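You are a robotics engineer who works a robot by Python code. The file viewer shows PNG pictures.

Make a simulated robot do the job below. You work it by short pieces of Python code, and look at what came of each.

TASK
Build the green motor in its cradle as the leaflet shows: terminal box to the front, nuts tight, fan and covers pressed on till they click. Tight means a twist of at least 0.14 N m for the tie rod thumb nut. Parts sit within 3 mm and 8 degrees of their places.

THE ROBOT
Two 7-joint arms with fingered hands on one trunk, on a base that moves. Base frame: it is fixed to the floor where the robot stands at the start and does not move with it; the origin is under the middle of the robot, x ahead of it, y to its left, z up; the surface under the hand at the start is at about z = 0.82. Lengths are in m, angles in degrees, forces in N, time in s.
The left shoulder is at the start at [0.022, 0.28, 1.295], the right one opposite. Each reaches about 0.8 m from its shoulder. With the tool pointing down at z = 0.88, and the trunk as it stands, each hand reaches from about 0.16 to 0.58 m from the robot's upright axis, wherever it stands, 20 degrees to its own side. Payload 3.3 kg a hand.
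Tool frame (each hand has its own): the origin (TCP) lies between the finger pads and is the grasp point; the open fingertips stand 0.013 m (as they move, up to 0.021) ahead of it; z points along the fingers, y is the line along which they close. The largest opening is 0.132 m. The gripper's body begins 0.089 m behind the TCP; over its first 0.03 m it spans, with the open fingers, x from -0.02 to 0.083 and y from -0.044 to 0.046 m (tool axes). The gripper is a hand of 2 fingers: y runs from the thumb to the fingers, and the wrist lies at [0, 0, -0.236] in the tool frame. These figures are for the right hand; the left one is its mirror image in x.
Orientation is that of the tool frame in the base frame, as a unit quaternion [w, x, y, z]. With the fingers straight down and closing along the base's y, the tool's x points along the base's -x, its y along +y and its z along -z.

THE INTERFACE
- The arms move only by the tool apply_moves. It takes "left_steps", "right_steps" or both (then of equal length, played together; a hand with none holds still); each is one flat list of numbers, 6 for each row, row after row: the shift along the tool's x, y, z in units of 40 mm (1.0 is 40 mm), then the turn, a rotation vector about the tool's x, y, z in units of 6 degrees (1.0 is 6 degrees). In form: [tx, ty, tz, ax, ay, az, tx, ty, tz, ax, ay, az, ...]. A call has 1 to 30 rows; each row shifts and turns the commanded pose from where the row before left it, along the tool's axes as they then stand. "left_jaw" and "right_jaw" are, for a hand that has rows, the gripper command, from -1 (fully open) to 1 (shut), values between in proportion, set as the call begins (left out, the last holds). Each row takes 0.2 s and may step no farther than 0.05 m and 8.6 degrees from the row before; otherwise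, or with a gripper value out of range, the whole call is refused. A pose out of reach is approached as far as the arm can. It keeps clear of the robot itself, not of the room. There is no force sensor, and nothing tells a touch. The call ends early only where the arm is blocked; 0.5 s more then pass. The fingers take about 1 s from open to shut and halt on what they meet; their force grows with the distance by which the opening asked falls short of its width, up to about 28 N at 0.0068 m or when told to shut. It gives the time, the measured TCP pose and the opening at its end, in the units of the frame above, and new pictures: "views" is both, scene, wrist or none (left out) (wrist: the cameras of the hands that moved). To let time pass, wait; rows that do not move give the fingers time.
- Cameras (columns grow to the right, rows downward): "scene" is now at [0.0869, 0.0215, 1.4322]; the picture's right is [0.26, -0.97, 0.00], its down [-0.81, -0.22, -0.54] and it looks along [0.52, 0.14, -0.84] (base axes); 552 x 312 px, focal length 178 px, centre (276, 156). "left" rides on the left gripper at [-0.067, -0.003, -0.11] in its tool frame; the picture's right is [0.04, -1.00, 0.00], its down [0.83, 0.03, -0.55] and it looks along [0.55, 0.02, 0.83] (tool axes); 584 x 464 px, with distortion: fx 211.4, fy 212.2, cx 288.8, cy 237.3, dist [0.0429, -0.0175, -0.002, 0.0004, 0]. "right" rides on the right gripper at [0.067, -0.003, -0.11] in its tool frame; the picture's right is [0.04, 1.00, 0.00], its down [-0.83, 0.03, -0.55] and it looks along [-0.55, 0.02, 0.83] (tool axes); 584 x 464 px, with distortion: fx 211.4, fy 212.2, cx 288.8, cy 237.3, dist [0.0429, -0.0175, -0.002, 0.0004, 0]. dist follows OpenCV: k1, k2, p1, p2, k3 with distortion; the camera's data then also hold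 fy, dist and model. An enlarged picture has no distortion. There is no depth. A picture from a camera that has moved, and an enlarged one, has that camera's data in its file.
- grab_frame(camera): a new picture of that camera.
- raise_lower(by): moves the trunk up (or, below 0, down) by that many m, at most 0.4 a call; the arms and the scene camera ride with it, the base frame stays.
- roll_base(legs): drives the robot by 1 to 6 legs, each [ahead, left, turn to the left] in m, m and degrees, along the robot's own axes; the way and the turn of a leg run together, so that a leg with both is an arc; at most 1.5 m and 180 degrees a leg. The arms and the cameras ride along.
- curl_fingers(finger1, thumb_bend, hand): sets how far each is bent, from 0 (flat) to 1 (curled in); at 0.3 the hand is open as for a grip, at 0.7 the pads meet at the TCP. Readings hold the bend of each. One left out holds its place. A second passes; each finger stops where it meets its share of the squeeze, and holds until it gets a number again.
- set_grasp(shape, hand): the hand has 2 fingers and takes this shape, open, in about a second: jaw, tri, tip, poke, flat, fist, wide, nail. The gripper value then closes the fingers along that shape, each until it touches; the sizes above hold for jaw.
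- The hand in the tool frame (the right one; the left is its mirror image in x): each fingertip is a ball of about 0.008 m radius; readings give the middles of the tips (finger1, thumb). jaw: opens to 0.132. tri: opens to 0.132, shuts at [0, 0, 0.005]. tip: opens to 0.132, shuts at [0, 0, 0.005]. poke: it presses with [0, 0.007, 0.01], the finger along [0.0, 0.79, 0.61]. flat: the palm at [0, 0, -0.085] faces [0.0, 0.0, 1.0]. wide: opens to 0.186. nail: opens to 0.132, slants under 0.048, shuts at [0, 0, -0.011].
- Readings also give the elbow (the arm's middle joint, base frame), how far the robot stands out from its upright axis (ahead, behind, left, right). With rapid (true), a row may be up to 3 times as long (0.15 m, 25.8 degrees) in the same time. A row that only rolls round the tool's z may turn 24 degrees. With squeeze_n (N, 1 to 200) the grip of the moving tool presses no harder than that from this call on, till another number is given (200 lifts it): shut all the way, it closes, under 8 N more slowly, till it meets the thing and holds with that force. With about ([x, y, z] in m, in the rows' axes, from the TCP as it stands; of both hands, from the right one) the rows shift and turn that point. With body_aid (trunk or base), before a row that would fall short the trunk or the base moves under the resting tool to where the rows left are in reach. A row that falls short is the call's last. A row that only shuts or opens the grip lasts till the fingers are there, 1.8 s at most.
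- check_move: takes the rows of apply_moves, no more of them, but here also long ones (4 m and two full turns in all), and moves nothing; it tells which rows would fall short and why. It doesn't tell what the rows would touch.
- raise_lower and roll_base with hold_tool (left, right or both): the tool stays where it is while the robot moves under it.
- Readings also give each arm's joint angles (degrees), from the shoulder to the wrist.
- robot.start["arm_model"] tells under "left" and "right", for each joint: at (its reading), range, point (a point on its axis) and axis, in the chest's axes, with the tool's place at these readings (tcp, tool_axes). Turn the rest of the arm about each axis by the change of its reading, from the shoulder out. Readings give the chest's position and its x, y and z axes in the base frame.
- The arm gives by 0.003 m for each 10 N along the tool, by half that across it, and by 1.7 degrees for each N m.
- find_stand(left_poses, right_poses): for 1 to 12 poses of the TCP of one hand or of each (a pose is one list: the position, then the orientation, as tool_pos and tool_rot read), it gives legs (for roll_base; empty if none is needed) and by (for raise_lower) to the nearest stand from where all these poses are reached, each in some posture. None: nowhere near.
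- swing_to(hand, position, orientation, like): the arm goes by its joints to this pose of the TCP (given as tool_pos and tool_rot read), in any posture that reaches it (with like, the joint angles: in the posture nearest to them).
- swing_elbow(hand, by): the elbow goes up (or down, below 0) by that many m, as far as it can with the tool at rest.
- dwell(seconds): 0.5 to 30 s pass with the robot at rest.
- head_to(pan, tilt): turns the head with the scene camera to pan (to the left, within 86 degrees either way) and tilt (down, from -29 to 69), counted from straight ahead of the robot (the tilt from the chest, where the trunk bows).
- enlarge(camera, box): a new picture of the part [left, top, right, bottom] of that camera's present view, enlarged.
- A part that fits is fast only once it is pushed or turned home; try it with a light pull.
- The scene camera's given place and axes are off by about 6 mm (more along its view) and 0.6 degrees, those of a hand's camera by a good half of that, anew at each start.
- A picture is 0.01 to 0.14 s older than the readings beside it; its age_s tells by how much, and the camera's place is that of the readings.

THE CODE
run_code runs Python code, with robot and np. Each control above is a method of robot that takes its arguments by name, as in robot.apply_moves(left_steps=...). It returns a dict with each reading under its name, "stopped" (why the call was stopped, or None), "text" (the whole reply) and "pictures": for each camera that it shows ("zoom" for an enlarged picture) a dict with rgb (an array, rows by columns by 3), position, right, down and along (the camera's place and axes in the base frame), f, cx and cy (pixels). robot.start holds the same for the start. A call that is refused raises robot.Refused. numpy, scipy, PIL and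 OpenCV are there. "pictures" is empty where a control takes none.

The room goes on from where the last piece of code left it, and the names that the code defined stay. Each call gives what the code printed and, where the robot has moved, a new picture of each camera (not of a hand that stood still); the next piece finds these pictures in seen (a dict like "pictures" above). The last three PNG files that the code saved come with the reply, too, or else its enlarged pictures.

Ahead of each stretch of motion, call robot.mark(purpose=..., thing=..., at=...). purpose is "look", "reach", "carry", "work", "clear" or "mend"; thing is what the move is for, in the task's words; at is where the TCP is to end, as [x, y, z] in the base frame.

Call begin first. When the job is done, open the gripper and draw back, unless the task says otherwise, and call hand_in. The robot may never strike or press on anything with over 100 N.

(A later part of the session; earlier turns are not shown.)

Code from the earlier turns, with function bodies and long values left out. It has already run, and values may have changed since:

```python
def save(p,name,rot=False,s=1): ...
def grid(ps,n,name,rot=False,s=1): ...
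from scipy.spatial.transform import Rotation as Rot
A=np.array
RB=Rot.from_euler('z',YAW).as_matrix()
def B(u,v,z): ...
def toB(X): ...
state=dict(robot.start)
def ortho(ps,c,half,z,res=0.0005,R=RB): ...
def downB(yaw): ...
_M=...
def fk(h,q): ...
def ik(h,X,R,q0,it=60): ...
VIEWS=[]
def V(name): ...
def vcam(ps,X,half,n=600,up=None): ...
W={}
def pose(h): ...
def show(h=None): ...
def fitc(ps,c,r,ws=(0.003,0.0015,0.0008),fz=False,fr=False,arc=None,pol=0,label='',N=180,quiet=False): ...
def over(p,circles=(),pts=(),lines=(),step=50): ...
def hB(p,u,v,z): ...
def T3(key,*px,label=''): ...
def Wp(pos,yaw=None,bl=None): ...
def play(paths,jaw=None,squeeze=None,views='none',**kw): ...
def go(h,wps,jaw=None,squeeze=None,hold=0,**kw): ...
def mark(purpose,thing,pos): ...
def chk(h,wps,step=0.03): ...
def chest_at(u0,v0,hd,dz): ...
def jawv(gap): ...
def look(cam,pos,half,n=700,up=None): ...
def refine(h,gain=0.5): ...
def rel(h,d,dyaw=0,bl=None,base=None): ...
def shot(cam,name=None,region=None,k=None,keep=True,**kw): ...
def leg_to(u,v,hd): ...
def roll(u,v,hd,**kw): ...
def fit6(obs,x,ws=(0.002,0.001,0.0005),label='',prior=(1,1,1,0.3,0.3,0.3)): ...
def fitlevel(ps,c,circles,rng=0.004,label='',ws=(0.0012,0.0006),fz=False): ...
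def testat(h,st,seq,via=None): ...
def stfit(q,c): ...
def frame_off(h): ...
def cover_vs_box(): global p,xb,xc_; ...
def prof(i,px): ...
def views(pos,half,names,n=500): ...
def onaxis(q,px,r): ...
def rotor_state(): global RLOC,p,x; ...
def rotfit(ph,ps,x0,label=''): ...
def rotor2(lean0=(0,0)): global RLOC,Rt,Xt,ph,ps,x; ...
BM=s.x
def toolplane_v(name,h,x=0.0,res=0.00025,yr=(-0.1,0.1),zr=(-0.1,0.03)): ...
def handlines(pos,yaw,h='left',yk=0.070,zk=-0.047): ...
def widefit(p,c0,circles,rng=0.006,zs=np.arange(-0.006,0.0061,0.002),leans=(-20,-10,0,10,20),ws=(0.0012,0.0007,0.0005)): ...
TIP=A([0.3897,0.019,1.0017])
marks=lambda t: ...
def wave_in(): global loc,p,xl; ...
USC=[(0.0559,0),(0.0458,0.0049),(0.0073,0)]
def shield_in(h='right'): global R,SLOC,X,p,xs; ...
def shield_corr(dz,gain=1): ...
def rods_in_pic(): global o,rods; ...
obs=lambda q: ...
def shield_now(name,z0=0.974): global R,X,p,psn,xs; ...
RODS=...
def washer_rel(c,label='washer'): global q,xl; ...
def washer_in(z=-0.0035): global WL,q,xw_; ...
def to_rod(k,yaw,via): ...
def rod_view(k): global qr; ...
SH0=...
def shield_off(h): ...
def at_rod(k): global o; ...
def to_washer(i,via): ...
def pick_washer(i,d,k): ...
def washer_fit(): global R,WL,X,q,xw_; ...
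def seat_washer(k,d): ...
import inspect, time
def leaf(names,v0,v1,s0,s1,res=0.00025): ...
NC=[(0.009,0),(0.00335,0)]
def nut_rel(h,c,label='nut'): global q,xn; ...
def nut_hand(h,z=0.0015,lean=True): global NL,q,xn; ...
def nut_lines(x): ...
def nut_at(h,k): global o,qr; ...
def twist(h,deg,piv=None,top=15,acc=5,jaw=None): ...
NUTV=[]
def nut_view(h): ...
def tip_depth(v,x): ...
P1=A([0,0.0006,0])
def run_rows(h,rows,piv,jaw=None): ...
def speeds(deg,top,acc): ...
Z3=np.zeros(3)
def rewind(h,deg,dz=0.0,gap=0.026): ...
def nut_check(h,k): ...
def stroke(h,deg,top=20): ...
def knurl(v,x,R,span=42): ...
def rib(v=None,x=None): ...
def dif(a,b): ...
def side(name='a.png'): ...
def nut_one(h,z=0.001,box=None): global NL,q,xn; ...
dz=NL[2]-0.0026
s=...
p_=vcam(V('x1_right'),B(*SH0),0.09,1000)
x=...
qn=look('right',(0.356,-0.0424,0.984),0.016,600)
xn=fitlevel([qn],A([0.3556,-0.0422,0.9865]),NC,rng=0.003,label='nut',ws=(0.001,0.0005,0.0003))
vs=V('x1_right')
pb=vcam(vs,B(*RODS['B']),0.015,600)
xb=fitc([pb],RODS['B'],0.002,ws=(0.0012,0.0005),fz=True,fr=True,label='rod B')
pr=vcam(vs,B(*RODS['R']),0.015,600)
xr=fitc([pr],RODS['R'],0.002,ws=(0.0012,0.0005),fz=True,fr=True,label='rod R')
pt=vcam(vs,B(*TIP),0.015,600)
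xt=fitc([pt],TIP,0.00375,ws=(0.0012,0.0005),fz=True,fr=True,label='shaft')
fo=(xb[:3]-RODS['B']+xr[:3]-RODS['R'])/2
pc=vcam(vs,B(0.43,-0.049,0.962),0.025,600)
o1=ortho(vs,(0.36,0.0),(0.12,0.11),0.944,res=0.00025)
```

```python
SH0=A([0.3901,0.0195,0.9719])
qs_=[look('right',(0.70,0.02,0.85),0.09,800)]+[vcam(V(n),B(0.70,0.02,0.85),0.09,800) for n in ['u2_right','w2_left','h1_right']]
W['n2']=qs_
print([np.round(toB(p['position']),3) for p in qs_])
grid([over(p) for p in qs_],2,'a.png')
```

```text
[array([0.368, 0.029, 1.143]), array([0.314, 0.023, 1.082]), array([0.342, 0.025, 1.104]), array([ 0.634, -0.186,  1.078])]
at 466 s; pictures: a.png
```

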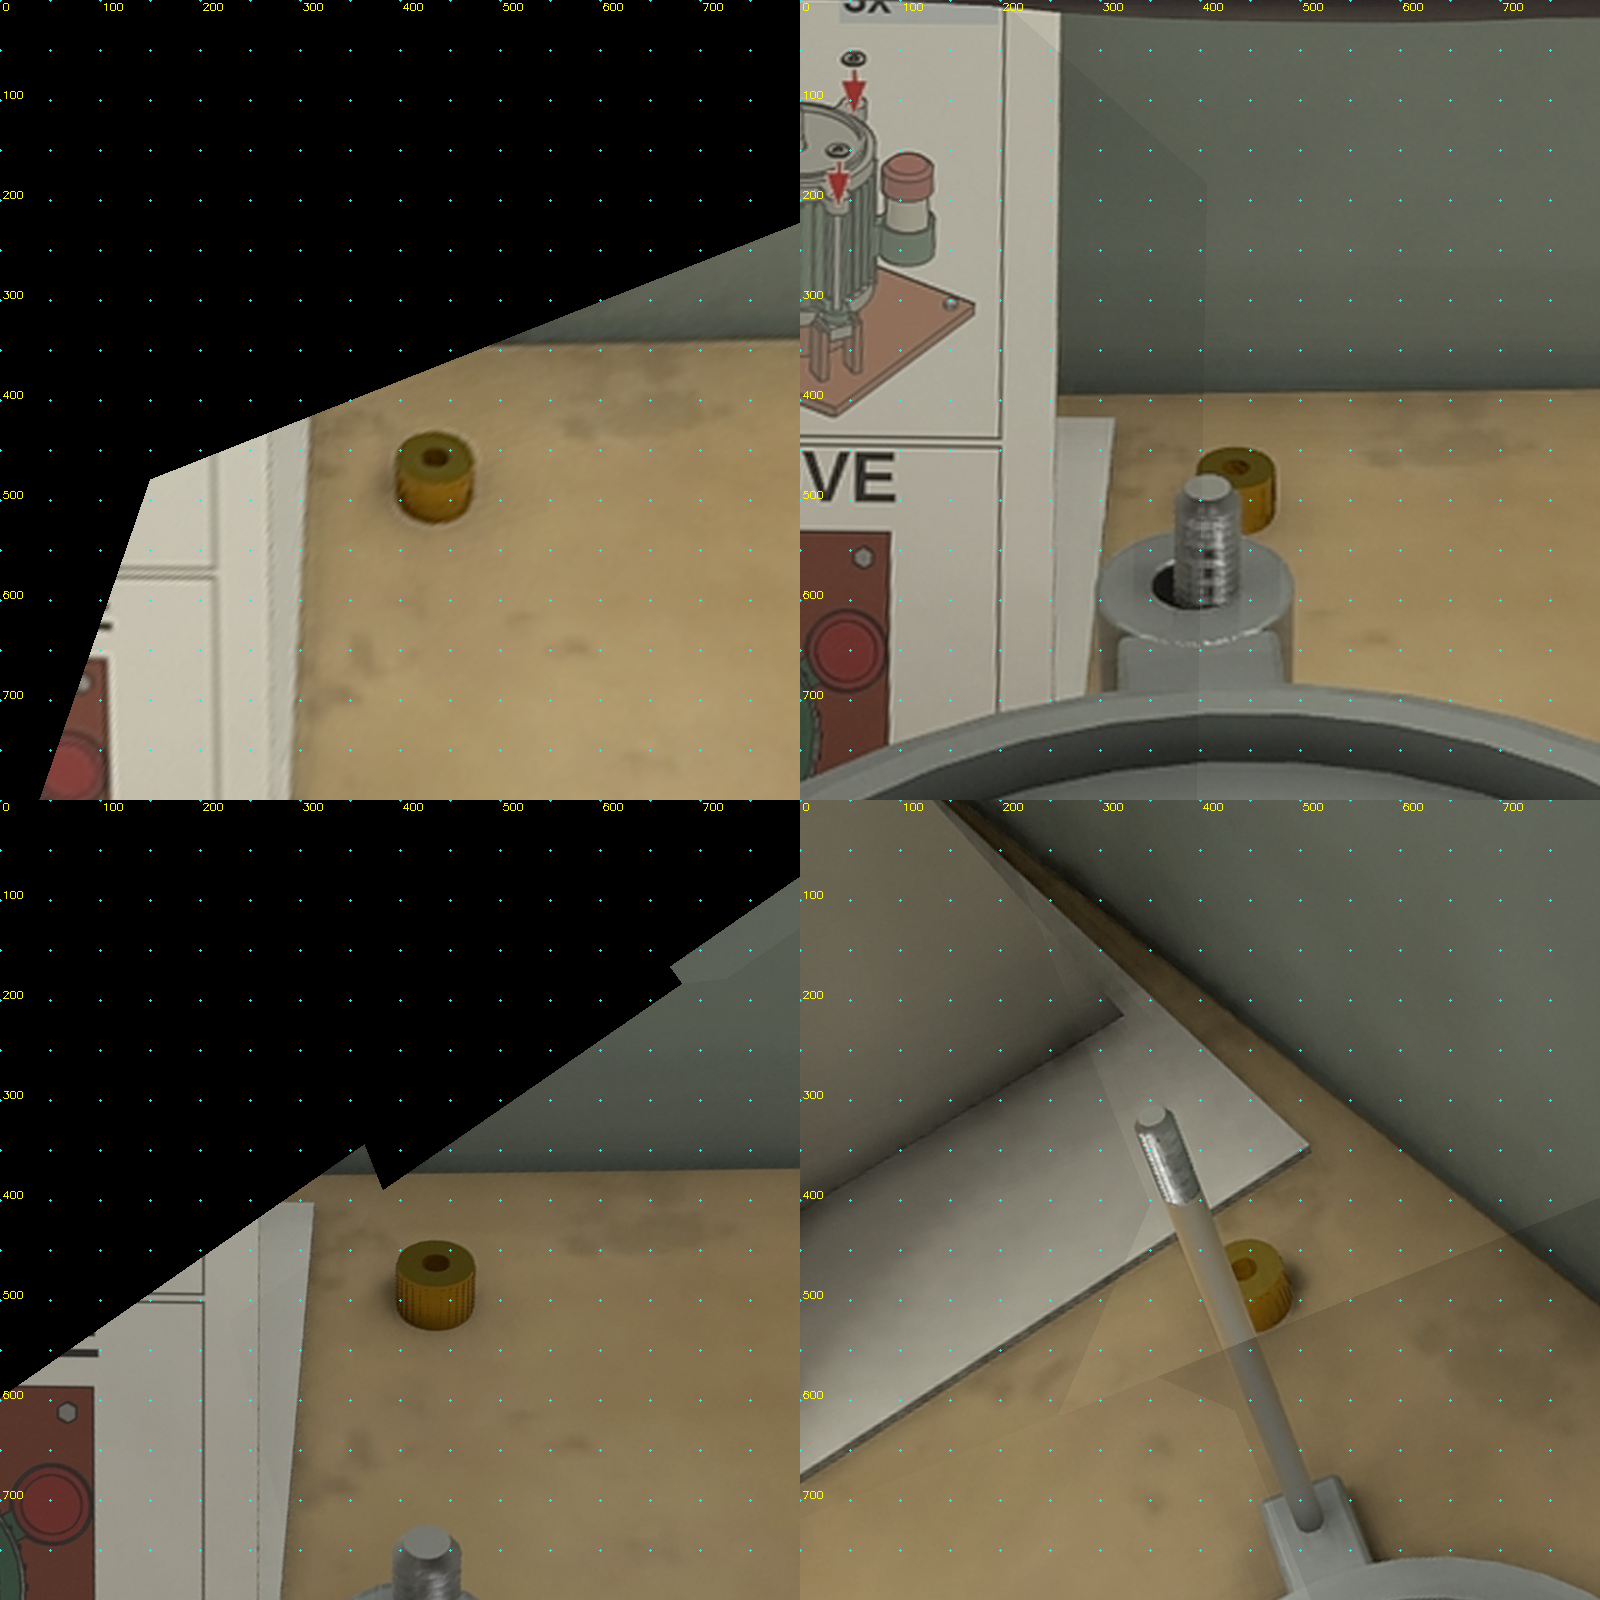

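```python
T3('n2',(435,457),(1236,467),(436,1263),(1243,1268),label='nut 2')
T3('n2',None,(1115,419),(314,1203),(1310,1149),label='plate corner')
for i,px in [(0,(700,341)),(1,(300,395)),(1,(750,390)),(2,(700,370)),(3,(500,275)),(3,(780,490))]: print('wall',hB(qs_[i],*px,0.818))
print('nut by plane',[hB(qs_[i],*px,0.831) for i,px in [(0,(435,457)),(2,(436,463))]])
c2=(0.70,0.05,0.92)
names=['g1_left','g1_scene','k0_right','m0_right','e2_right']
ps=[look('scene',c2,0.2,600)]+[vcam(V(n),B(*c2),0.2,600) for n in names]; W['lf']=ps
print([np.round(toB(p['position']),3) for p in ps]); grid([over(p) for p in ps],3,'a.png')
```

```text
nut 2 [0.7012 0.0117 0.8313] [0.07 0.04 0.1  0.15]
plate corner [0.7393 0.0408 0.8207] [0.21 0.48 0.67]
wall [ 0.7582 -0.0592  0.818 ]
wall [0.7558 0.0453 0.818 ]
wall [ 0.758  -0.0708  0.818 ]
wall [ 0.758  -0.0585  0.818 ]
wall [0.7542 0.0665 0.818 ]
wall [ 0.7575 -0.0373  0.818 ]
nut by plane [array([0.7014, 0.0117, 0.831 ]), array([0.7015, 0.0116, 0.831 ])]
[array([0.189, 0.016, 1.435]), array([0.402, 0.01 , 1.127]), array([ 0.19 , -0.097,  1.437]), array([0.232, 0.017, 1.109]), array([ 0.326, -0.021,  1.236]), array([ 0.256, -0.351,  0.998])]
at 466 s; pictures: a.png
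```

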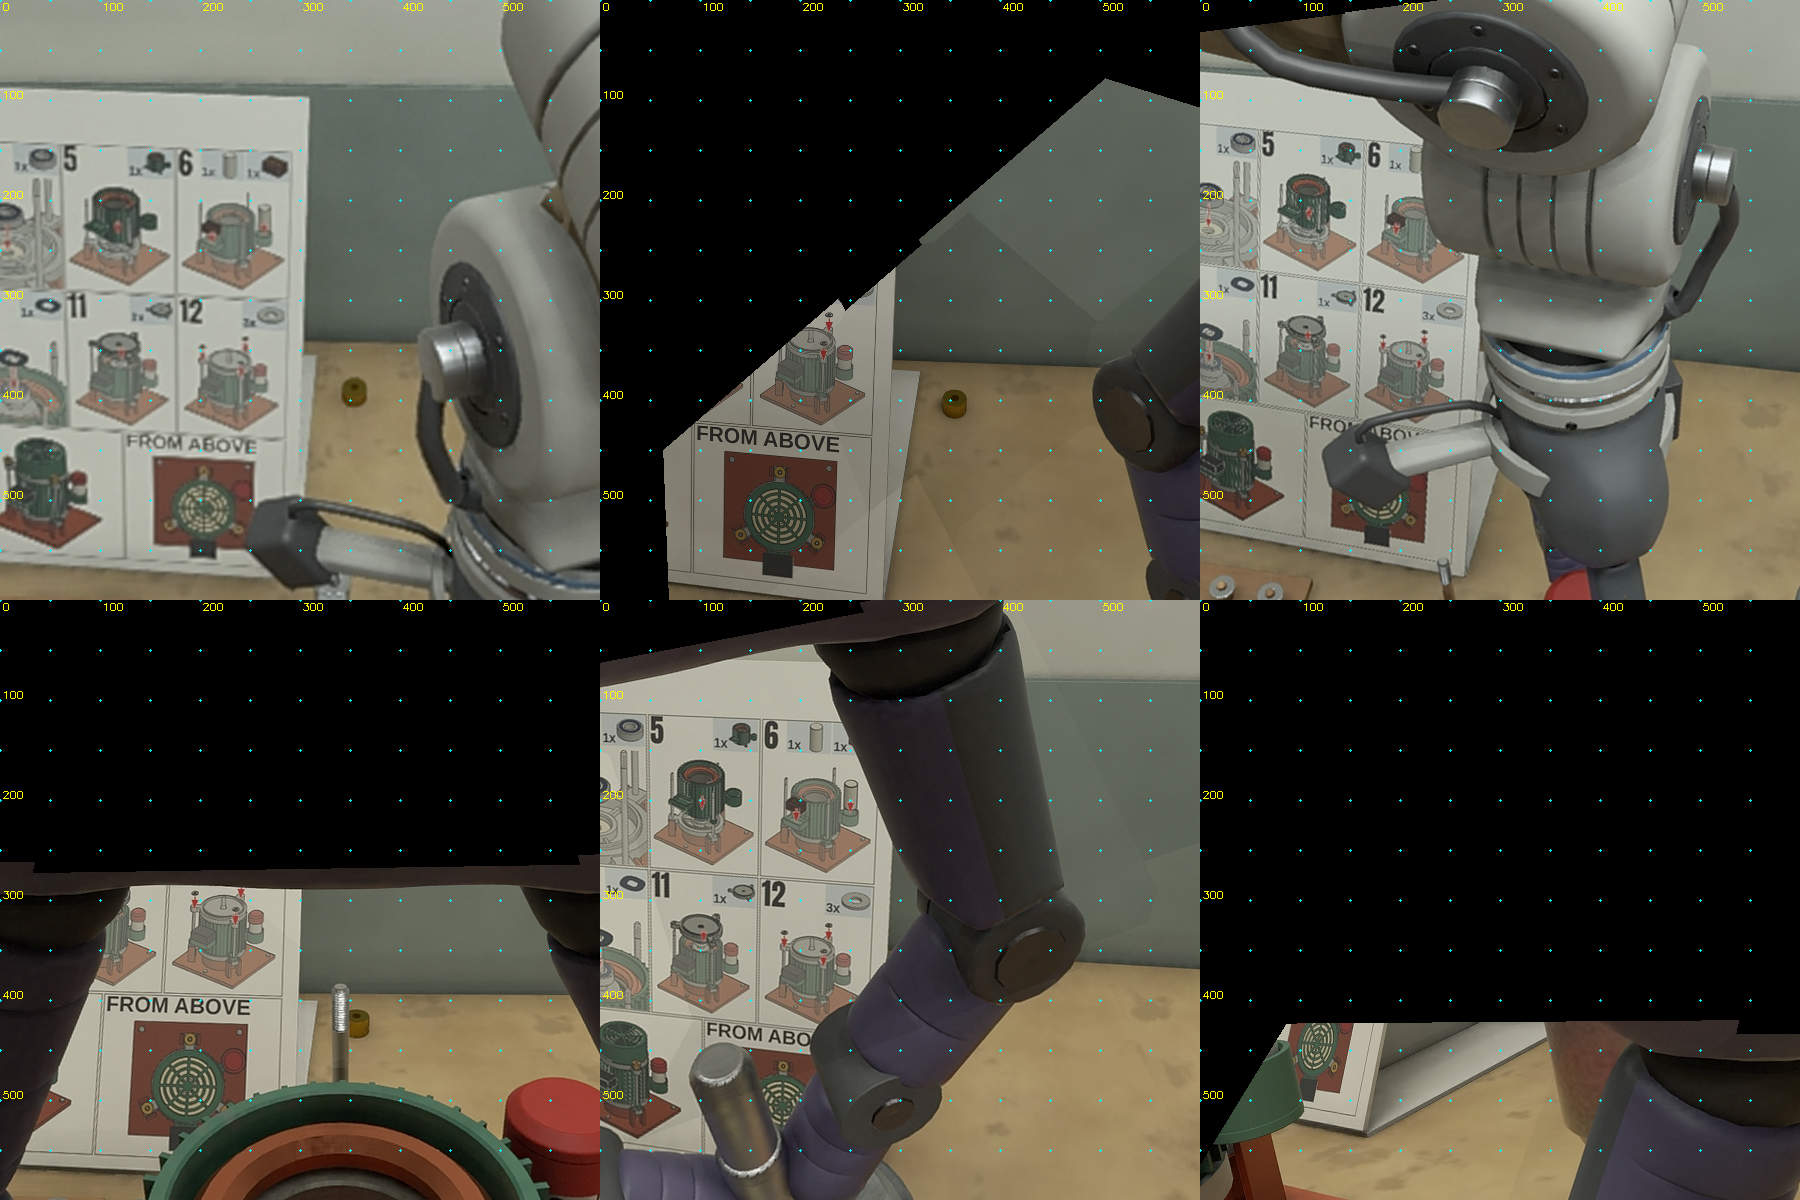

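```python
def onplane(p,px,axis,val):
    o_=toB(p['position']); d_=toB(p['along']+(px[0]-p['cx'])/p['f']*p['right']+(px[1]-p['cy'])/p['f']*p['down']); return o_+d_*(val-o_[axis])/d_[axis]
pl=vcam(V('x0_left'),B(0.73,0.04,1.0),0.1,600); W['tmp']=[pl,ps[0]]
c3=(0.66,0.66,0.88)
names=['d0_right','k0_right','g1_scene']
p3=[look('scene',c3,0.2,800)]+[vcam(V(n),B(*c3),0.2,800) for n in names]; W['n3']=p3
print([np.round(toB(p['position']),3) for p in p3]); grid([over(p) for p in p3],2,'a.png'); save(over(pl),'b.png')
print([v['name'] for v in VIEWS])
```

```text
[array([0.189, 0.016, 1.435]), array([0.529, 0.219, 1.127]), array([0.232, 0.017, 1.109]), array([ 0.19 , -0.097,  1.437])]
['start_scene', 'start_right', 'start_left', 's1_scene', 's1_right', 's1_left', 's2_right', 's2_left', 'h1_right', 'h2_right', 'h2_scene', 'c1_right', 'r1', 's2', 'c2_right', 'c2_left', 'c3_right', 'f0_left', 'p0_right', 'f0_scene', 'f1_left', 'f1_scene', 'f2_left', 'b0_left', 'b0_scene', 'st0_left', 'st1_scene', 'st2_scene', 'ro0_right', 'd0_left', 'd0_right', 'd0_scene', 'e1_right', 'e1_left', 'e1_scene', 'e2_right', 'g0_right', 'g1_left', 'g1_right', 'g1_scene', 'g2_left', 'k0_left', 'k0_right', 'k0_scene', 'm0_right', 'm0_scene', 'n0_left', 'u0_right', 'u0_scene', 'u1_right', 'u2_right', 'u2_scene', 'u3_right', 'w0_left', 'w0_scene', 'w1_left', 'w2_left', 'x0_left', 'x1_right']
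at 466 s; pictures: a.png, b.png
```

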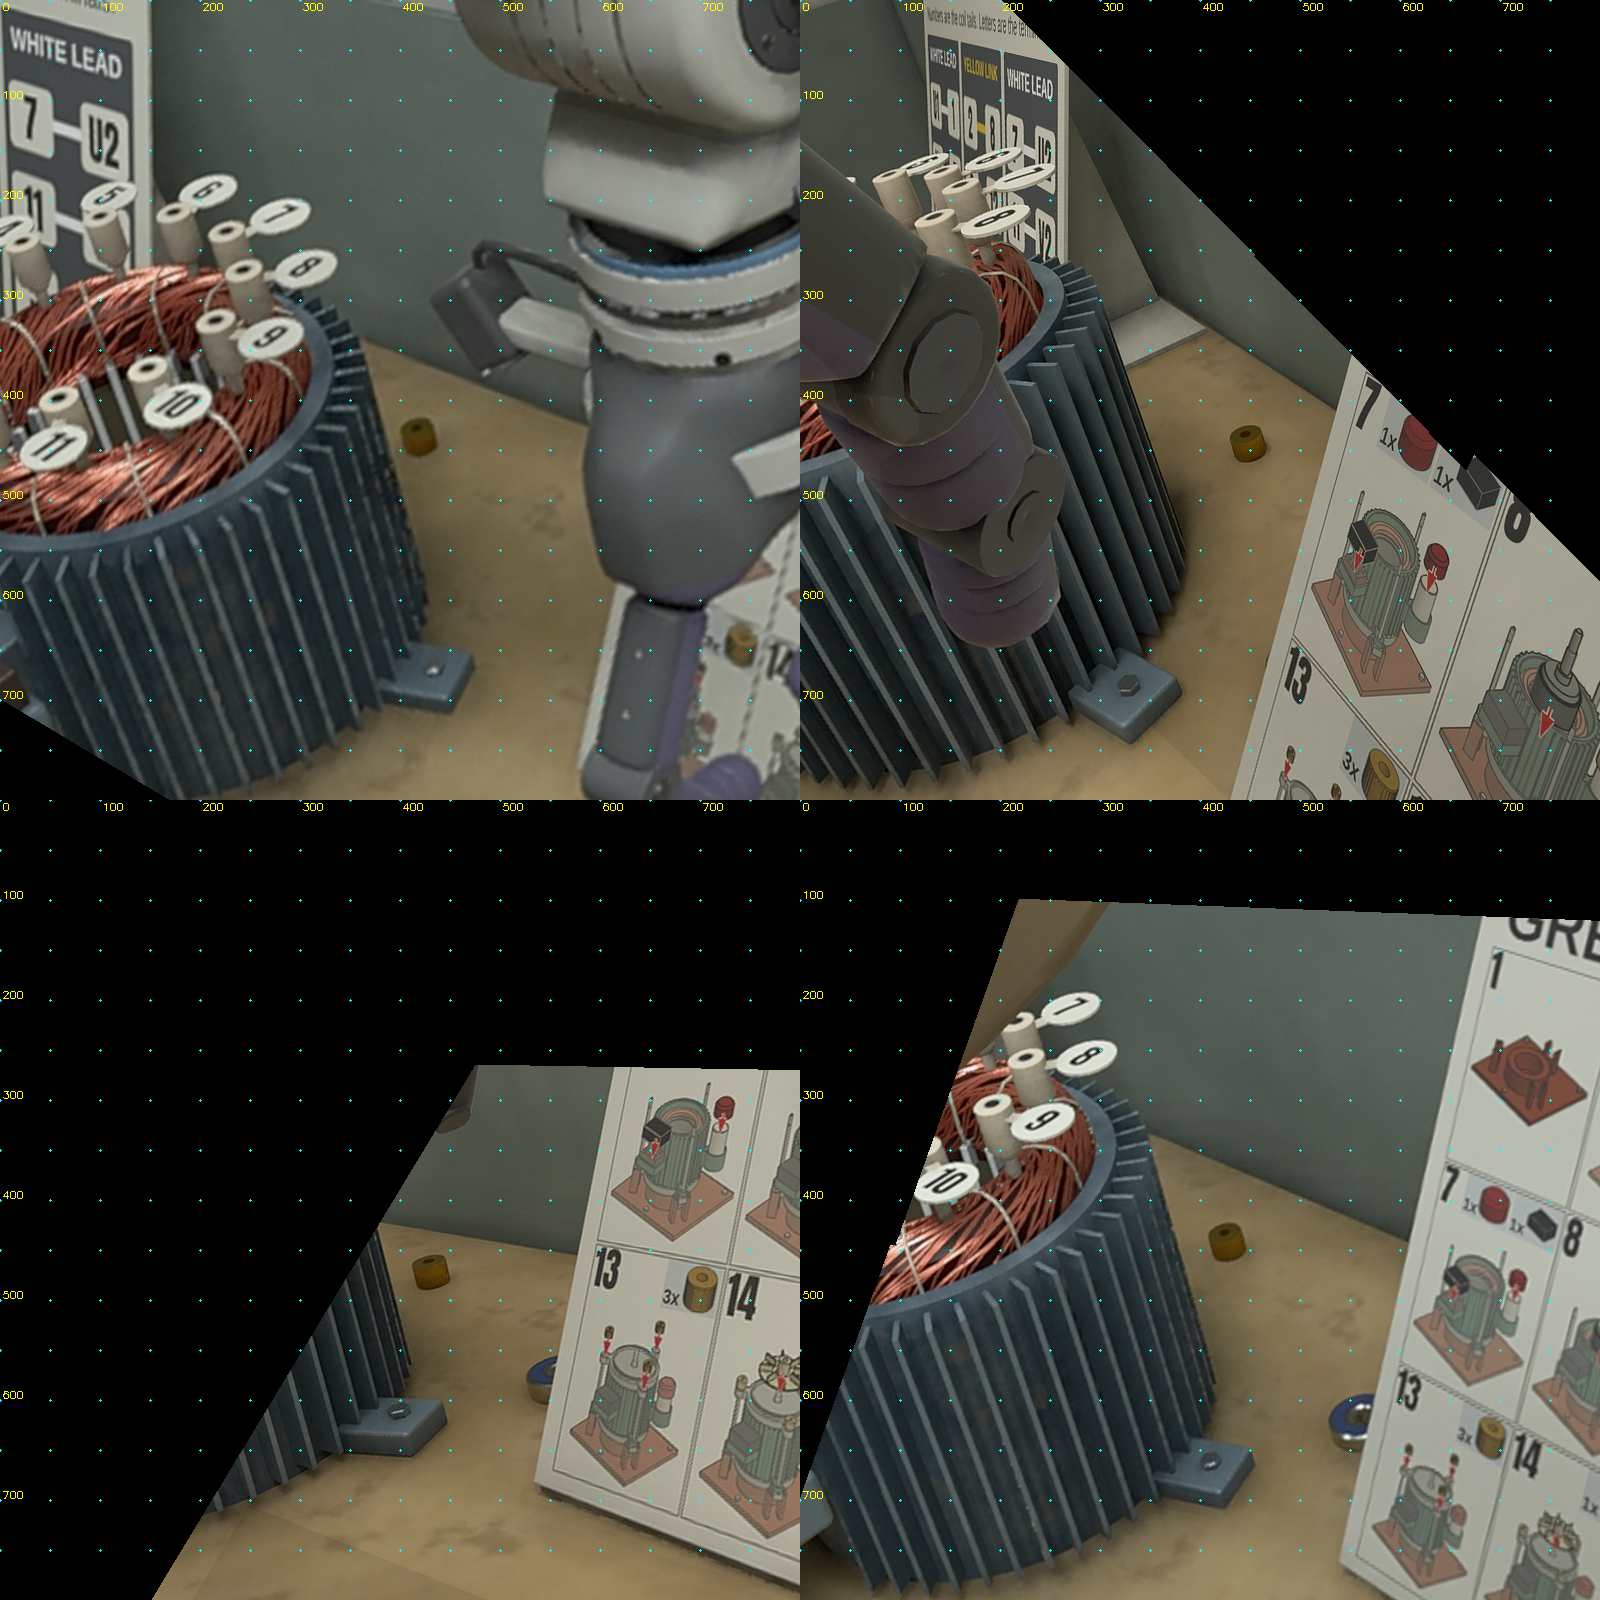

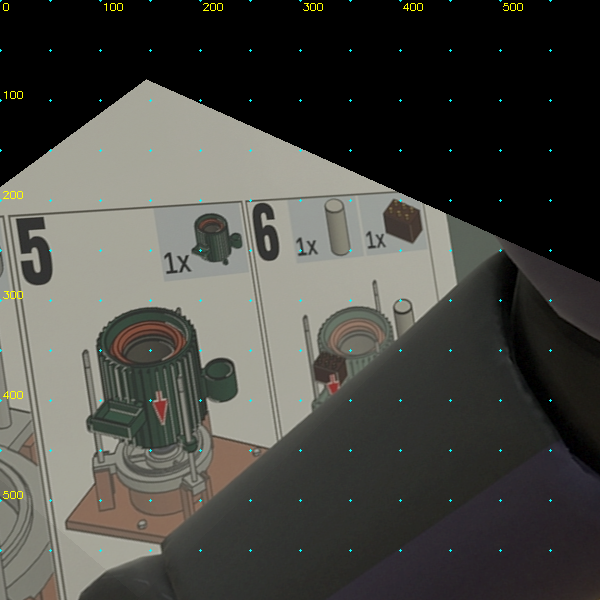

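```python
X6=T3('tmp',(421,191),(291,152),label='panel 6 corner')
foot=A([0.548,0.045,0.820]); sl=np.degrees(np.arctan2(X6[2]-foot[2],X6[0]-foot[0])); print('slope',sl)
nrm=A([-np.sin(np.radians(sl)),0.026*np.sin(np.radians(sl)),np.cos(np.radians(sl))])
def on_leaf(p,px):
    o_=toB(p['position']); d_=toB(p['along']+(px[0]-p['cx'])/p['f']*p['right']+(px[1]-p['cy'])/p['f']*p['down']); return o_+d_*((X6-o_)@nrm)/(d_@nrm)
print('top right',on_leaf(ps[0],(308,98)),'mid right',on_leaf(ps[0],(303,350)),'left upper',on_leaf(p3[3],(681,118)),'left foot',on_leaf(p3[3],(540,760)))
N3=T3('n3',(418,428),(1246,435),(430,1263),(1226,1232),label='nut 3')
for n,pp in dict(t8=[(306,267),(995,220),None,(1086,1057)],t7=[(279,216),(1021,177),None,(1070,1008)],t6=[(209,190),(991,158),None,None],t9=[(271,340),None,None,(1042,1122)]).items(): T3('n3',*pp,label=n)
print('chart plate',hB(p3[1],1206-800,330,0.82),hB(p3[1],1125-800,370,0.82)); print('wall',hB(p3[0],480,392,0.818),hB(p3[1],480,380,0.818),hB(p3[2],500,443,0.818))
print('BM',BM)
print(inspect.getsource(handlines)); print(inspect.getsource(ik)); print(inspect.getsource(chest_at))
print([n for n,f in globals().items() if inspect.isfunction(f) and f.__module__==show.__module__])
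```

```text
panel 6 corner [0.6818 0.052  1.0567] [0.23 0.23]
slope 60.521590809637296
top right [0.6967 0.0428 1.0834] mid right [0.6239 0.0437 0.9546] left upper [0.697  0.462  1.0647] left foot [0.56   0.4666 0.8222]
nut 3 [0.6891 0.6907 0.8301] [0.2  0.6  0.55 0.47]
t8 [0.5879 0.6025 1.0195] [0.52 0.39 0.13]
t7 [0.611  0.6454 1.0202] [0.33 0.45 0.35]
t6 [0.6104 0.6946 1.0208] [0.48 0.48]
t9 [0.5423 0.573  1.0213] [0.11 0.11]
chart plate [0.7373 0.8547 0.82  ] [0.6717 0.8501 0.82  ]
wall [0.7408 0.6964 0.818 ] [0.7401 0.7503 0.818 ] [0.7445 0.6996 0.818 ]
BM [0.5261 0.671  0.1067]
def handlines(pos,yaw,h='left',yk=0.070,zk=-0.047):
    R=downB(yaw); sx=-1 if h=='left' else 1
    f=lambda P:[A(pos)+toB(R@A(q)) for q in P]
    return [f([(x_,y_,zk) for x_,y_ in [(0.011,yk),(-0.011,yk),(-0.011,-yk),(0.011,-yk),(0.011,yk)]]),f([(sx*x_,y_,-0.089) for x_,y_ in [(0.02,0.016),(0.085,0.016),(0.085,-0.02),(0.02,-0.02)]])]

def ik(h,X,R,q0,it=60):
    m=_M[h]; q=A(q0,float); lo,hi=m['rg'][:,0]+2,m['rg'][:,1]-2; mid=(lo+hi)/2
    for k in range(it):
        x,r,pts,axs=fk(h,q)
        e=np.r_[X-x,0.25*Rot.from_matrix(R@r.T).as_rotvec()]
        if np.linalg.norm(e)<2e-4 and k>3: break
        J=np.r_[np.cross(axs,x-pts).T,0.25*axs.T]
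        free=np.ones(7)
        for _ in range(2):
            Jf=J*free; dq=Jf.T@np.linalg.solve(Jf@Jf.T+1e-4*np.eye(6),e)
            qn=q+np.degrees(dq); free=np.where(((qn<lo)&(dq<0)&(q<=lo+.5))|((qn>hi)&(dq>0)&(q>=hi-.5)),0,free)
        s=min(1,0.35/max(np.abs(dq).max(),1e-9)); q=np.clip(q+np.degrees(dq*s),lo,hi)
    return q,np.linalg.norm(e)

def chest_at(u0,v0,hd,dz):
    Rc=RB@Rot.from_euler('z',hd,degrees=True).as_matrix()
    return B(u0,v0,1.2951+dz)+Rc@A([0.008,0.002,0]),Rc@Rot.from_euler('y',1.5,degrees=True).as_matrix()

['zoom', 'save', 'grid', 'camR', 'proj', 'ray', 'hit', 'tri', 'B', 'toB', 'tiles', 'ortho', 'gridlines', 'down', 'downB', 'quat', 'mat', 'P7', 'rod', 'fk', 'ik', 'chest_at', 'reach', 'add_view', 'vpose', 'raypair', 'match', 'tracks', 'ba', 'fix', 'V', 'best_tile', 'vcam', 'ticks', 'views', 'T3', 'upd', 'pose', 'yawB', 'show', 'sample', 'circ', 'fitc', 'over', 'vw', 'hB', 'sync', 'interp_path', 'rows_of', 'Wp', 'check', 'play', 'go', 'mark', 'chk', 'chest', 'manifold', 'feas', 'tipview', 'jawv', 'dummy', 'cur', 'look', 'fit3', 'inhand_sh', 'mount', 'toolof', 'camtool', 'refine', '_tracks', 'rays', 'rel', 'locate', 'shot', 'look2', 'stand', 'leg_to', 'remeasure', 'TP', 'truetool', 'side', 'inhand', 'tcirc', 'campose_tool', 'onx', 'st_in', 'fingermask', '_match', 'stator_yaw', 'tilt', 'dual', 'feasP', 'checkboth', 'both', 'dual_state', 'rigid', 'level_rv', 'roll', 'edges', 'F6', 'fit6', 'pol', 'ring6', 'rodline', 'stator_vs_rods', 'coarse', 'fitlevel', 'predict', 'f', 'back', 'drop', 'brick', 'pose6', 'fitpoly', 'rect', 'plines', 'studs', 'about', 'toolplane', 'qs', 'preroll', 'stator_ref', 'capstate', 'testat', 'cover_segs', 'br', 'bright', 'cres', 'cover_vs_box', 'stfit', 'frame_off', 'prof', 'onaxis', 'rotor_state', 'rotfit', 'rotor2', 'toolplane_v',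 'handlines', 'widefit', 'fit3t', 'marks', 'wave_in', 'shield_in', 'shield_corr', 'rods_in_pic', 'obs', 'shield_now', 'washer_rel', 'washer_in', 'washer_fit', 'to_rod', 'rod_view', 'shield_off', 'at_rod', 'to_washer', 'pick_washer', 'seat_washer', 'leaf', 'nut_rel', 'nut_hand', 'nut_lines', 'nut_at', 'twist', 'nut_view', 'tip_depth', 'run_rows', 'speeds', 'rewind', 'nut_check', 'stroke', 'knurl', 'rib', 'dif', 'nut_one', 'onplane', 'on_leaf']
at 466 s; pictures: none, as the robot has not moved
```

```python
def joints(h,q=None,ch=None):
    q=state[h+'_joint angles'] if q is None else q
    c_,Rc=ch or (A(state['chest position']),A(state['chest axes']).T)
    x,r,pts,axs=fk(h,A(q,float))
    return A([toB(c_+Rc@p) for p in pts]),A([toB(Rc@a) for a in axs]),toB(c_+Rc@x),RB.T@Rc@r
for h in ('left','right'):
    P,Ax,X,R=joints(h); print(h); print(P); print(Ax); print(X,toB(pose(h)[0]))
ims=[]
for h in ('left','right'):
    P,Ax,X,R=joints(h); cc=X+R@[0,0,-0.2]; p=look('scene',cc,0.24,900)
    L=[[X,X+R@[0,0,-0.236]],[P[5],P[3]]]+[[P[i]-0.06*Ax[i],P[i]+0.06*Ax[i]] for i in (5,)]
    th=np.linspace(0,2*np.pi,40)
    for z_,r_ in ((-0.15,0.04),(-0.10,0.045)): L.append([X+R@[r_*np.cos(t),r_*np.sin(t),z_] for t in th])
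    e=(P[3]-P[5]); e/=np.linalg.norm(e); e1=np.cross(e,[0,0,1]); e1/=np.linalg.norm(e1); e2=np.cross(e,e1)
    for s_ in (0.08,0.14): L.append([P[5]+s_*e+0.05*(np.cos(t)*e1+np.sin(t)*e2) for t in th])
    ims.append(over(p,lines=L))
grid(ims,2,'a.png')
```

```text
left
[[0.1651 0.2204 1.2956]
 [0.1791 0.285  1.2956]
 [0.2388 0.3401 1.3275]
 [0.3979 0.4487 1.3999]
 [0.4409 0.2604 1.3482]
 [0.457  0.2606 1.2792]
 [0.4572 0.2606 1.2242]]
[[-0.2126 -0.9771 -0.0001]
 [-0.5516  0.1199  0.8254]
 [-0.6838 -0.6317 -0.3651]
 [ 0.2146  0.3041 -0.9281]
 [-0.9736 -0.009  -0.2281]
 [-0.0095  0.9999  0.0013]
 [-0.0032 -0.0014  0.9999]]
[0.4578 0.2609 1.0429] [0.4614 0.2643 1.0414]
right
[[ 0.0741 -0.1981  1.2956]
 [ 0.06   -0.2627  1.2956]
 [ 0.1354 -0.26    1.3398]
 [ 0.3169 -0.2286  1.4316]
 [ 0.3258 -0.0538  1.3346]
 [ 0.3492 -0.0453  1.2683]
 [ 0.3495 -0.045   1.2133]]
[[-0.2126 -0.9771 -0.0001]
 [ 0.5057 -0.1099 -0.8557]
 [ 0.8622  0.0304  0.5056]
 [-0.464   0.4477  0.7643]
 [ 0.8821  0.3124  0.3525]
 [-0.3348  0.9422  0.0027]
 [ 0.0047  0.0046 -0.9999]]
[ 0.3503 -0.0442  1.032 ] [ 0.3555 -0.0422  1.0302]
at 466 s; pictures: a.png
```

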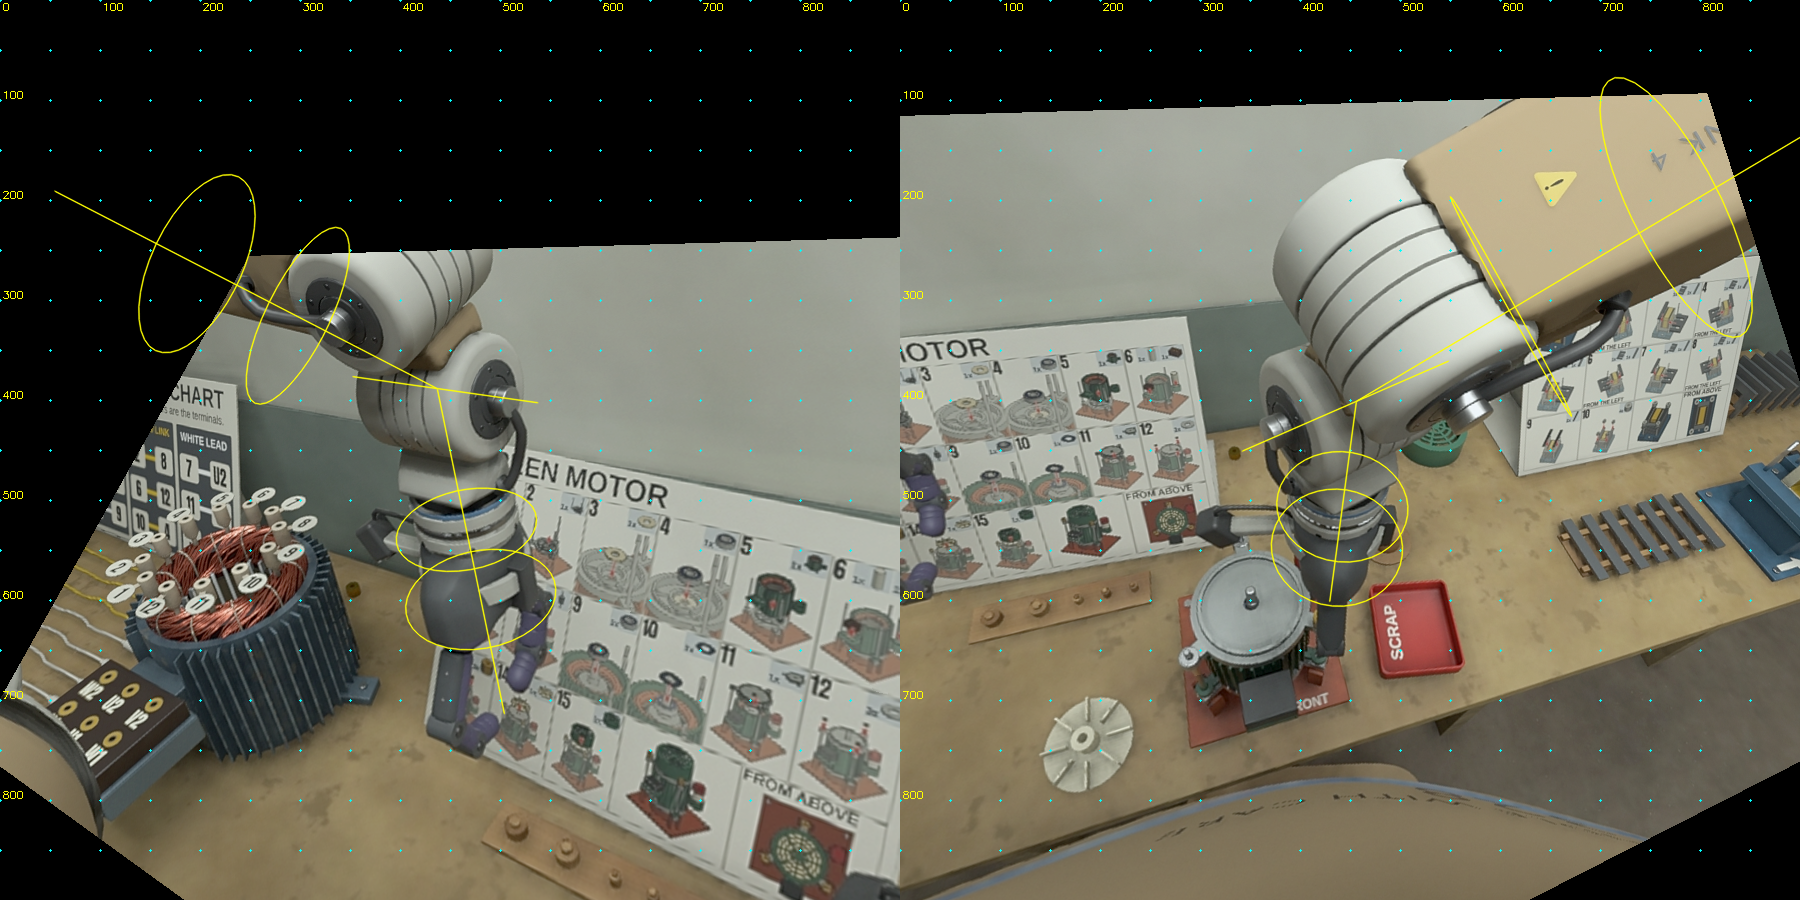

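```python
N2=A([0.7013,0.0117,0.831]); N3=A([0.6891,0.6907,0.831])
def leanB(yaw,th,az=None,h=None):
    if az is None: az=yaw if h=='left' else yaw+180
    k=RB@A([-np.sin(np.radians(az)),np.cos(np.radians(az)),0]); return Rot.from_rotvec(k*np.radians(th)).as_matrix()@downB(yaw)
print(_M['left']['rg'].T, _M['right']['rg'].T)
SEEDS=([120,-10,-120,70,-50,40,100],[110,10,-140,40,-40,80,60],[120,20,-120,110,-50,20,0],[100,30,-110,110,-50,0,-60],[90,20,-110,60,-40,10,-100])
def feasR(h,st,pos,R):
    c_,Rc=chest_at(*st); X=Rc.T@(B(*pos)-c_); R=Rc.T@R; best=None; rg=_M[h]['rg']
    for s_ in SEEDS:
        q_,e=ik(h,X,R,s_,it=35); mg=np.minimum(q_-rg[:,0],rg[:,1]-q_)[:6].min(); sc=max(e,3e-4)*1e3-mg*0.01
        if q_[2]<-40 and q_[1]<88 and (best is None or sc<best[0]): best=(sc,q_,e,mg)
    return best[1:] if best else (np.zeros(7),0.999,0)
def rep(st,tasks):
    print(st)
    for h,n,pos,R in tasks:
        q_,e,mg=feasR(h,st,pos,R); print('    %-5s %-12s e %3.0f mg %3.0f'%(h,n,e*1e3,mg),np.round(q_).astype(int))
T3s=[('left','n3 vert270',N3,downB(270)),('left','n3 vert90',N3,downB(90)),('left','n3 l25',N3,leanB(268,25,h='left')),('left','n3 l25 up',N3,leanB(88,25,268)),('left','above',N3+[0,0,0.21],downB(90))]
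for st in [(0.11,0.28,-30,0),(0.11,0.28,-30,-0.12),(0.11,0.2,-20,-0.12),(0.11,0.28,-40,-0.05)]: rep(st,T3s)
```

```text
[[ -66.  -23. -147.    2.  -84. -115. -172.]
 [ 170.  147.  147.  144.   84.  115.  172.]] [[ -66.  -23. -147.    2.  -84. -115. -172.]
 [ 170.  147.  147.  144.   84.  115.  172.]]
(0.11, 0.28, -30, 0)
    left  n3 vert270   e   0 mg  16 [  81   66 -131   54  -44   23  120]
    left  n3 vert90    e   0 mg  31 [  74   66 -116   51  -51   19  -67]
    left  n3 l25       e   0 mg  13 [  81   52 -134   59  -58    0  133]
    left  n3 l25 up    e   0 mg  21 [  76   55 -120   56  -63   -6  -54]
    left  above        e  11 mg   2 [ 133   71 -145   63  -82   18  -73]
(0.11, 0.28, -30, -0.12)
    left  n3 vert270   e   0 mg  12 [ 110   75 -131   65  -72   14  110]
    left  n3 vert90    e   0 mg  10 [ 106   76 -124   64  -74   12  -71]
    left  n3 l25       e   0 mg   7 [ 107   62 -137   76  -77   -4  131]
    left  n3 l25 up    e   0 mg   6 [ 106   62 -134   75  -78   -5  -50]
    left  above        e 102 mg   2 [ 132   57 -145   47  -82   29  -78]
(0.11, 0.2, -20, -0.12)
    left  n3 vert270   e   0 mg   2 [  90   46 -145   20  -62   51   97]
    left  n3 vert90    e   1 mg   2 [  90   46 -145   20  -62   51  -83]
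    left  n3 l25       e   0 mg   9 [  99   47 -138   51  -69    7  114]
    left  n3 l25 up    e   0 mg  13 [  98   48 -134   50  -71    5  -68]
    left  above        e  62 mg   2 [ 141   59 -145   59  -82   20  -79]
(0.11, 0.28, -40, -0.05)
    left  n3 vert270   e 179 mg   2 [ 117   79 -145  122  -77  -32 -170]
    left  n3 vert90    e 999 mg   0 [0 0 0 0 0 0 0]
    left  n3 l25       e   0 mg   2 [ 103   76 -145   80  -64   -8  134]
    left  n3 l25 up    e   0 mg  15 [  88   79 -124   78  -69  -13  -50]
    left  above        e 223 mg   2 [ 131   68 -145   42  -82   29  -83]
at 466 s; pictures: none, as the robot has not moved
```

```python
T3s=[('left','entry',(0.60,0.515,1.0),downB(90)),('left','turn',(0.675,0.55,0.99),downB(90)),('left','lane',(0.687,0.62,0.93),downB(90)),('left','n3',N3,downB(92))]
for st in [(0.11,0.26,-28,0),(0.11,0.22,-26,0),(0.11,0.26,-24,0)]: rep(st,T3s)
COWL=A([0.665,-0.31,0.85])
Tf=[('left','rod L',(0.3526,0.0784,0.99),downB(120)),('left','rod L hi',(0.3526,0.0784,1.03),downB(200)),('left','fan',(0.345,0.205,0.84),downB(90)),('left','shaft',(0.3895,0.0186,1.04),downB(90)),
    ('right','rod B',(0.459,0.021,0.99),downB(120)),('right','rod B hi',(0.459,0.021,1.03),downB(200)),('right','rod R',(0.356,-0.0424,0.99),downB(120)),('right','n2',N2,leanB(45,28,h='right')),('right','cowl',COWL,downB(90)),('right','shaft',(0.3895,0.0186,1.07),downB(90))]
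for st in [(0.11,-0.03,10,0),(0.11,-0.03,10,-0.08),(0.11,0.0,12,-0.04)]: rep(st,Tf)
```

```text
(0.11, 0.26, -28, 0)
    left  entry        e   0 mg   3 [ 117   71 -121  111  -81    5  -24]
    left  turn         e   0 mg   6 [ 112   65 -122   84  -78   10  -45]
    left  lane         e   0 mg  17 [ 102   68 -126   71  -67   12  -58]
    left  n3           e   0 mg  30 [  73   62 -117   42  -51   24  -69]
(0.11, 0.22, -26, 0)
    left  entry        e   0 mg   3 [ 121   73 -126  108  -81    6  -32]
    left  turn         e   0 mg   6 [ 111   65 -123   78  -78   11  -52]
    left  lane         e   0 mg  18 [ 101   66 -127   62  -66   16  -66]
    left  n3           e   0 mg  18 [  67   52 -127   20  -46   42  -71]
(0.11, 0.26, -24, 0)
    left  entry        e   0 mg   5 [ 114   63 -119  106  -79    7  -25]
    left  turn         e   0 mg   9 [ 110   57 -122   78  -75   13  -45]
    left  lane         e   0 mg  18 [ 100   59 -126   65  -66   16  -59]
    left  n3           e   0 mg  27 [  72   51 -120   29  -53   30  -72]
(0.11, -0.03, 10, 0)
    left  rod L        e   0 mg  20 [ 114   -3 -114  119  -58    8   50]
    left  rod L hi     e   0 mg  22 [ 120   -1 -110  121  -58   15  131]
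    left  fan          e   0 mg  23 [  83   22 -121  114  -61  -20  -11]
    left  shaft        e   0 mg  11 [ 122  -12 -111  102  -57   24   16]
    right rod B        e   0 mg  11 [ 103  -10 -107   82  -73   14  -17]
    right rod B hi     e   0 mg  12 [ 115  -11 -113   86  -65   25  -92]
    right rod R        e   0 mg  16 [ 117   -7 -115  121  -54    9   15]
    right n2           e   1 mg   2 [  70  -15 -145   13  -21   25   33]
    right cowl         e   0 mg  19 [  78   15 -119   22  -65   24  -65]
    right shaft        e   0 mg  12 [ 125  -11 -107  102  -60   28   35]
(0.11, -0.03, 10, -0.08)
    left  rod L        e   0 mg  23 [ 126    1 -106  121  -59   22   51]
    left  rod L hi     e   0 mg  23 [ 131    3 -102  120  -61   29  130]
    left  fan          e   0 mg  16 [  96   23 -116  126  -68  -11    0]
    left  shaft        e   0 mg  14 [ 133   -9 -105  101  -59   36   14]
    right rod B        e   0 mg  11 [ 125  -12 -117   88  -56   34   -8]
    right rod B hi     e   0 mg  13 [ 125  -10 -109   84  -69   36  -95]
    right rod R        e   0 mg  21 [ 129   -2 -106  123  -55   23   17]
    right n2           e   0 mg  22 [ 74  -1 -78  34 -53 -16 -12]
    right cowl         e   0 mg  19 [  95   25 -125   50  -65   23  -51]
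    right shaft        e   0 mg  15 [ 136   -8 -103   98  -62   41   32]
(0.11, 0.0, 12, -0.04)
    left  rod L        e   0 mg  15 [ 120   -8 -108  114  -59   17   51]
    left  rod L hi     e   0 mg  17 [121  -5 -99 113 -67  22 129]
    left  fan          e   0 mg  18 [  89   14 -117  116  -66  -14   -3]
    left  shaft        e   0 mg   6 [117 -17 -95  90 -77  24   7]
    right rod B        e   0 mg  18 [ 120   -5 -119   98  -55   24   -5]
    right rod B hi     e   0 mg  17 [ 120   -2 -109   97  -67   26  -89]
    right rod R        e   0 mg  13 [112   4 -99 131 -71  11  18]
    right n2           e   0 mg  31 [ 68   8 -78  43 -49 -18 -13]
    right cowl         e   0 mg  22 [  90   31 -125   50  -60   21  -53]
    right shaft        e   0 mg  21 [ 131   -2 -104  111  -61   31   38]
at 466 s; pictures: none, as the robot has not moved
```

```python
ST3=(0.11,0.26,-26); STF=(0.11,-0.01,12)
wps=[Wp((0.362,-0.075,1.045),238,0.02),Wp((0.385,-0.17,1.05),180,0.03),Wp((0.41,-0.27,1.04),125)]
r=chk('right',wps)
seq=[((0.60,0.515,1.0),90),((0.675,0.55,0.99),90),((0.687,0.62,0.93),90),((0.688,0.6907,0.87),92),(tuple(N3),92)]
r2=testat('left',ST3,seq)
print(leg_to(*ST3))
```

```text
23 rows: every row is in reach
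12 rows: every row is in reach
[-0.0703322258094371, 0.2369566998883482, -13.7]
at 466 s; pictures: scene
```

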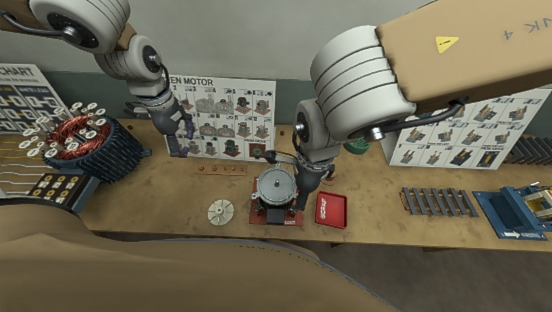

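```python
mark('clear','thumb nut',(0.41,-0.27,1.04))
go('right',wps,wmax=8.2)
mark('reach','thumb nut',tuple(N3+[0,0,0.003]))
r=roll(*ST3); print(r['stopped']); show('left'); show('right')
```

```text
right err mm [0.08 0.08 1.2 ] deg [ 0.06 -0.32 -0.14]
right B [ 0.4101 -0.2699  1.0412] yaw 124.86 lean [0.32 0.06] gap 0.0326 q [ 117.   27. -116.  112.  -69.   17.  -54.] tips [ 0.0001  0.0236  0.0055  0.0008 -0.0248  0.0057] t 471.3
left err [1.3514 0.0157 0.6   ]
right err [-3.8118 -2.4909  1.    ]
stand [  0.1091   0.26   -25.5   ]
None
left B [0.5184 0.4173 1.0406] yaw 81.26 lean [0.03 0.16] gap 0.0245 q [ 125.   50. -122.  131.  -73.   13.    4.] tips [ 0.0004  0.0213 -0.0115  0.0004 -0.0219 -0.0114] t 473.6
right B [ 0.3436 -0.0898  1.041 ] yaw 111.61 lean [ 0.09 -0.08] gap 0.0326 q [ 117.   27. -116.  112.  -69.   17.  -54.] tips [ 0.0001  0.0236  0.0055  0.0008 -0.0248  0.0057] t 473.6
at 474 s; pictures: scene, right, left
```

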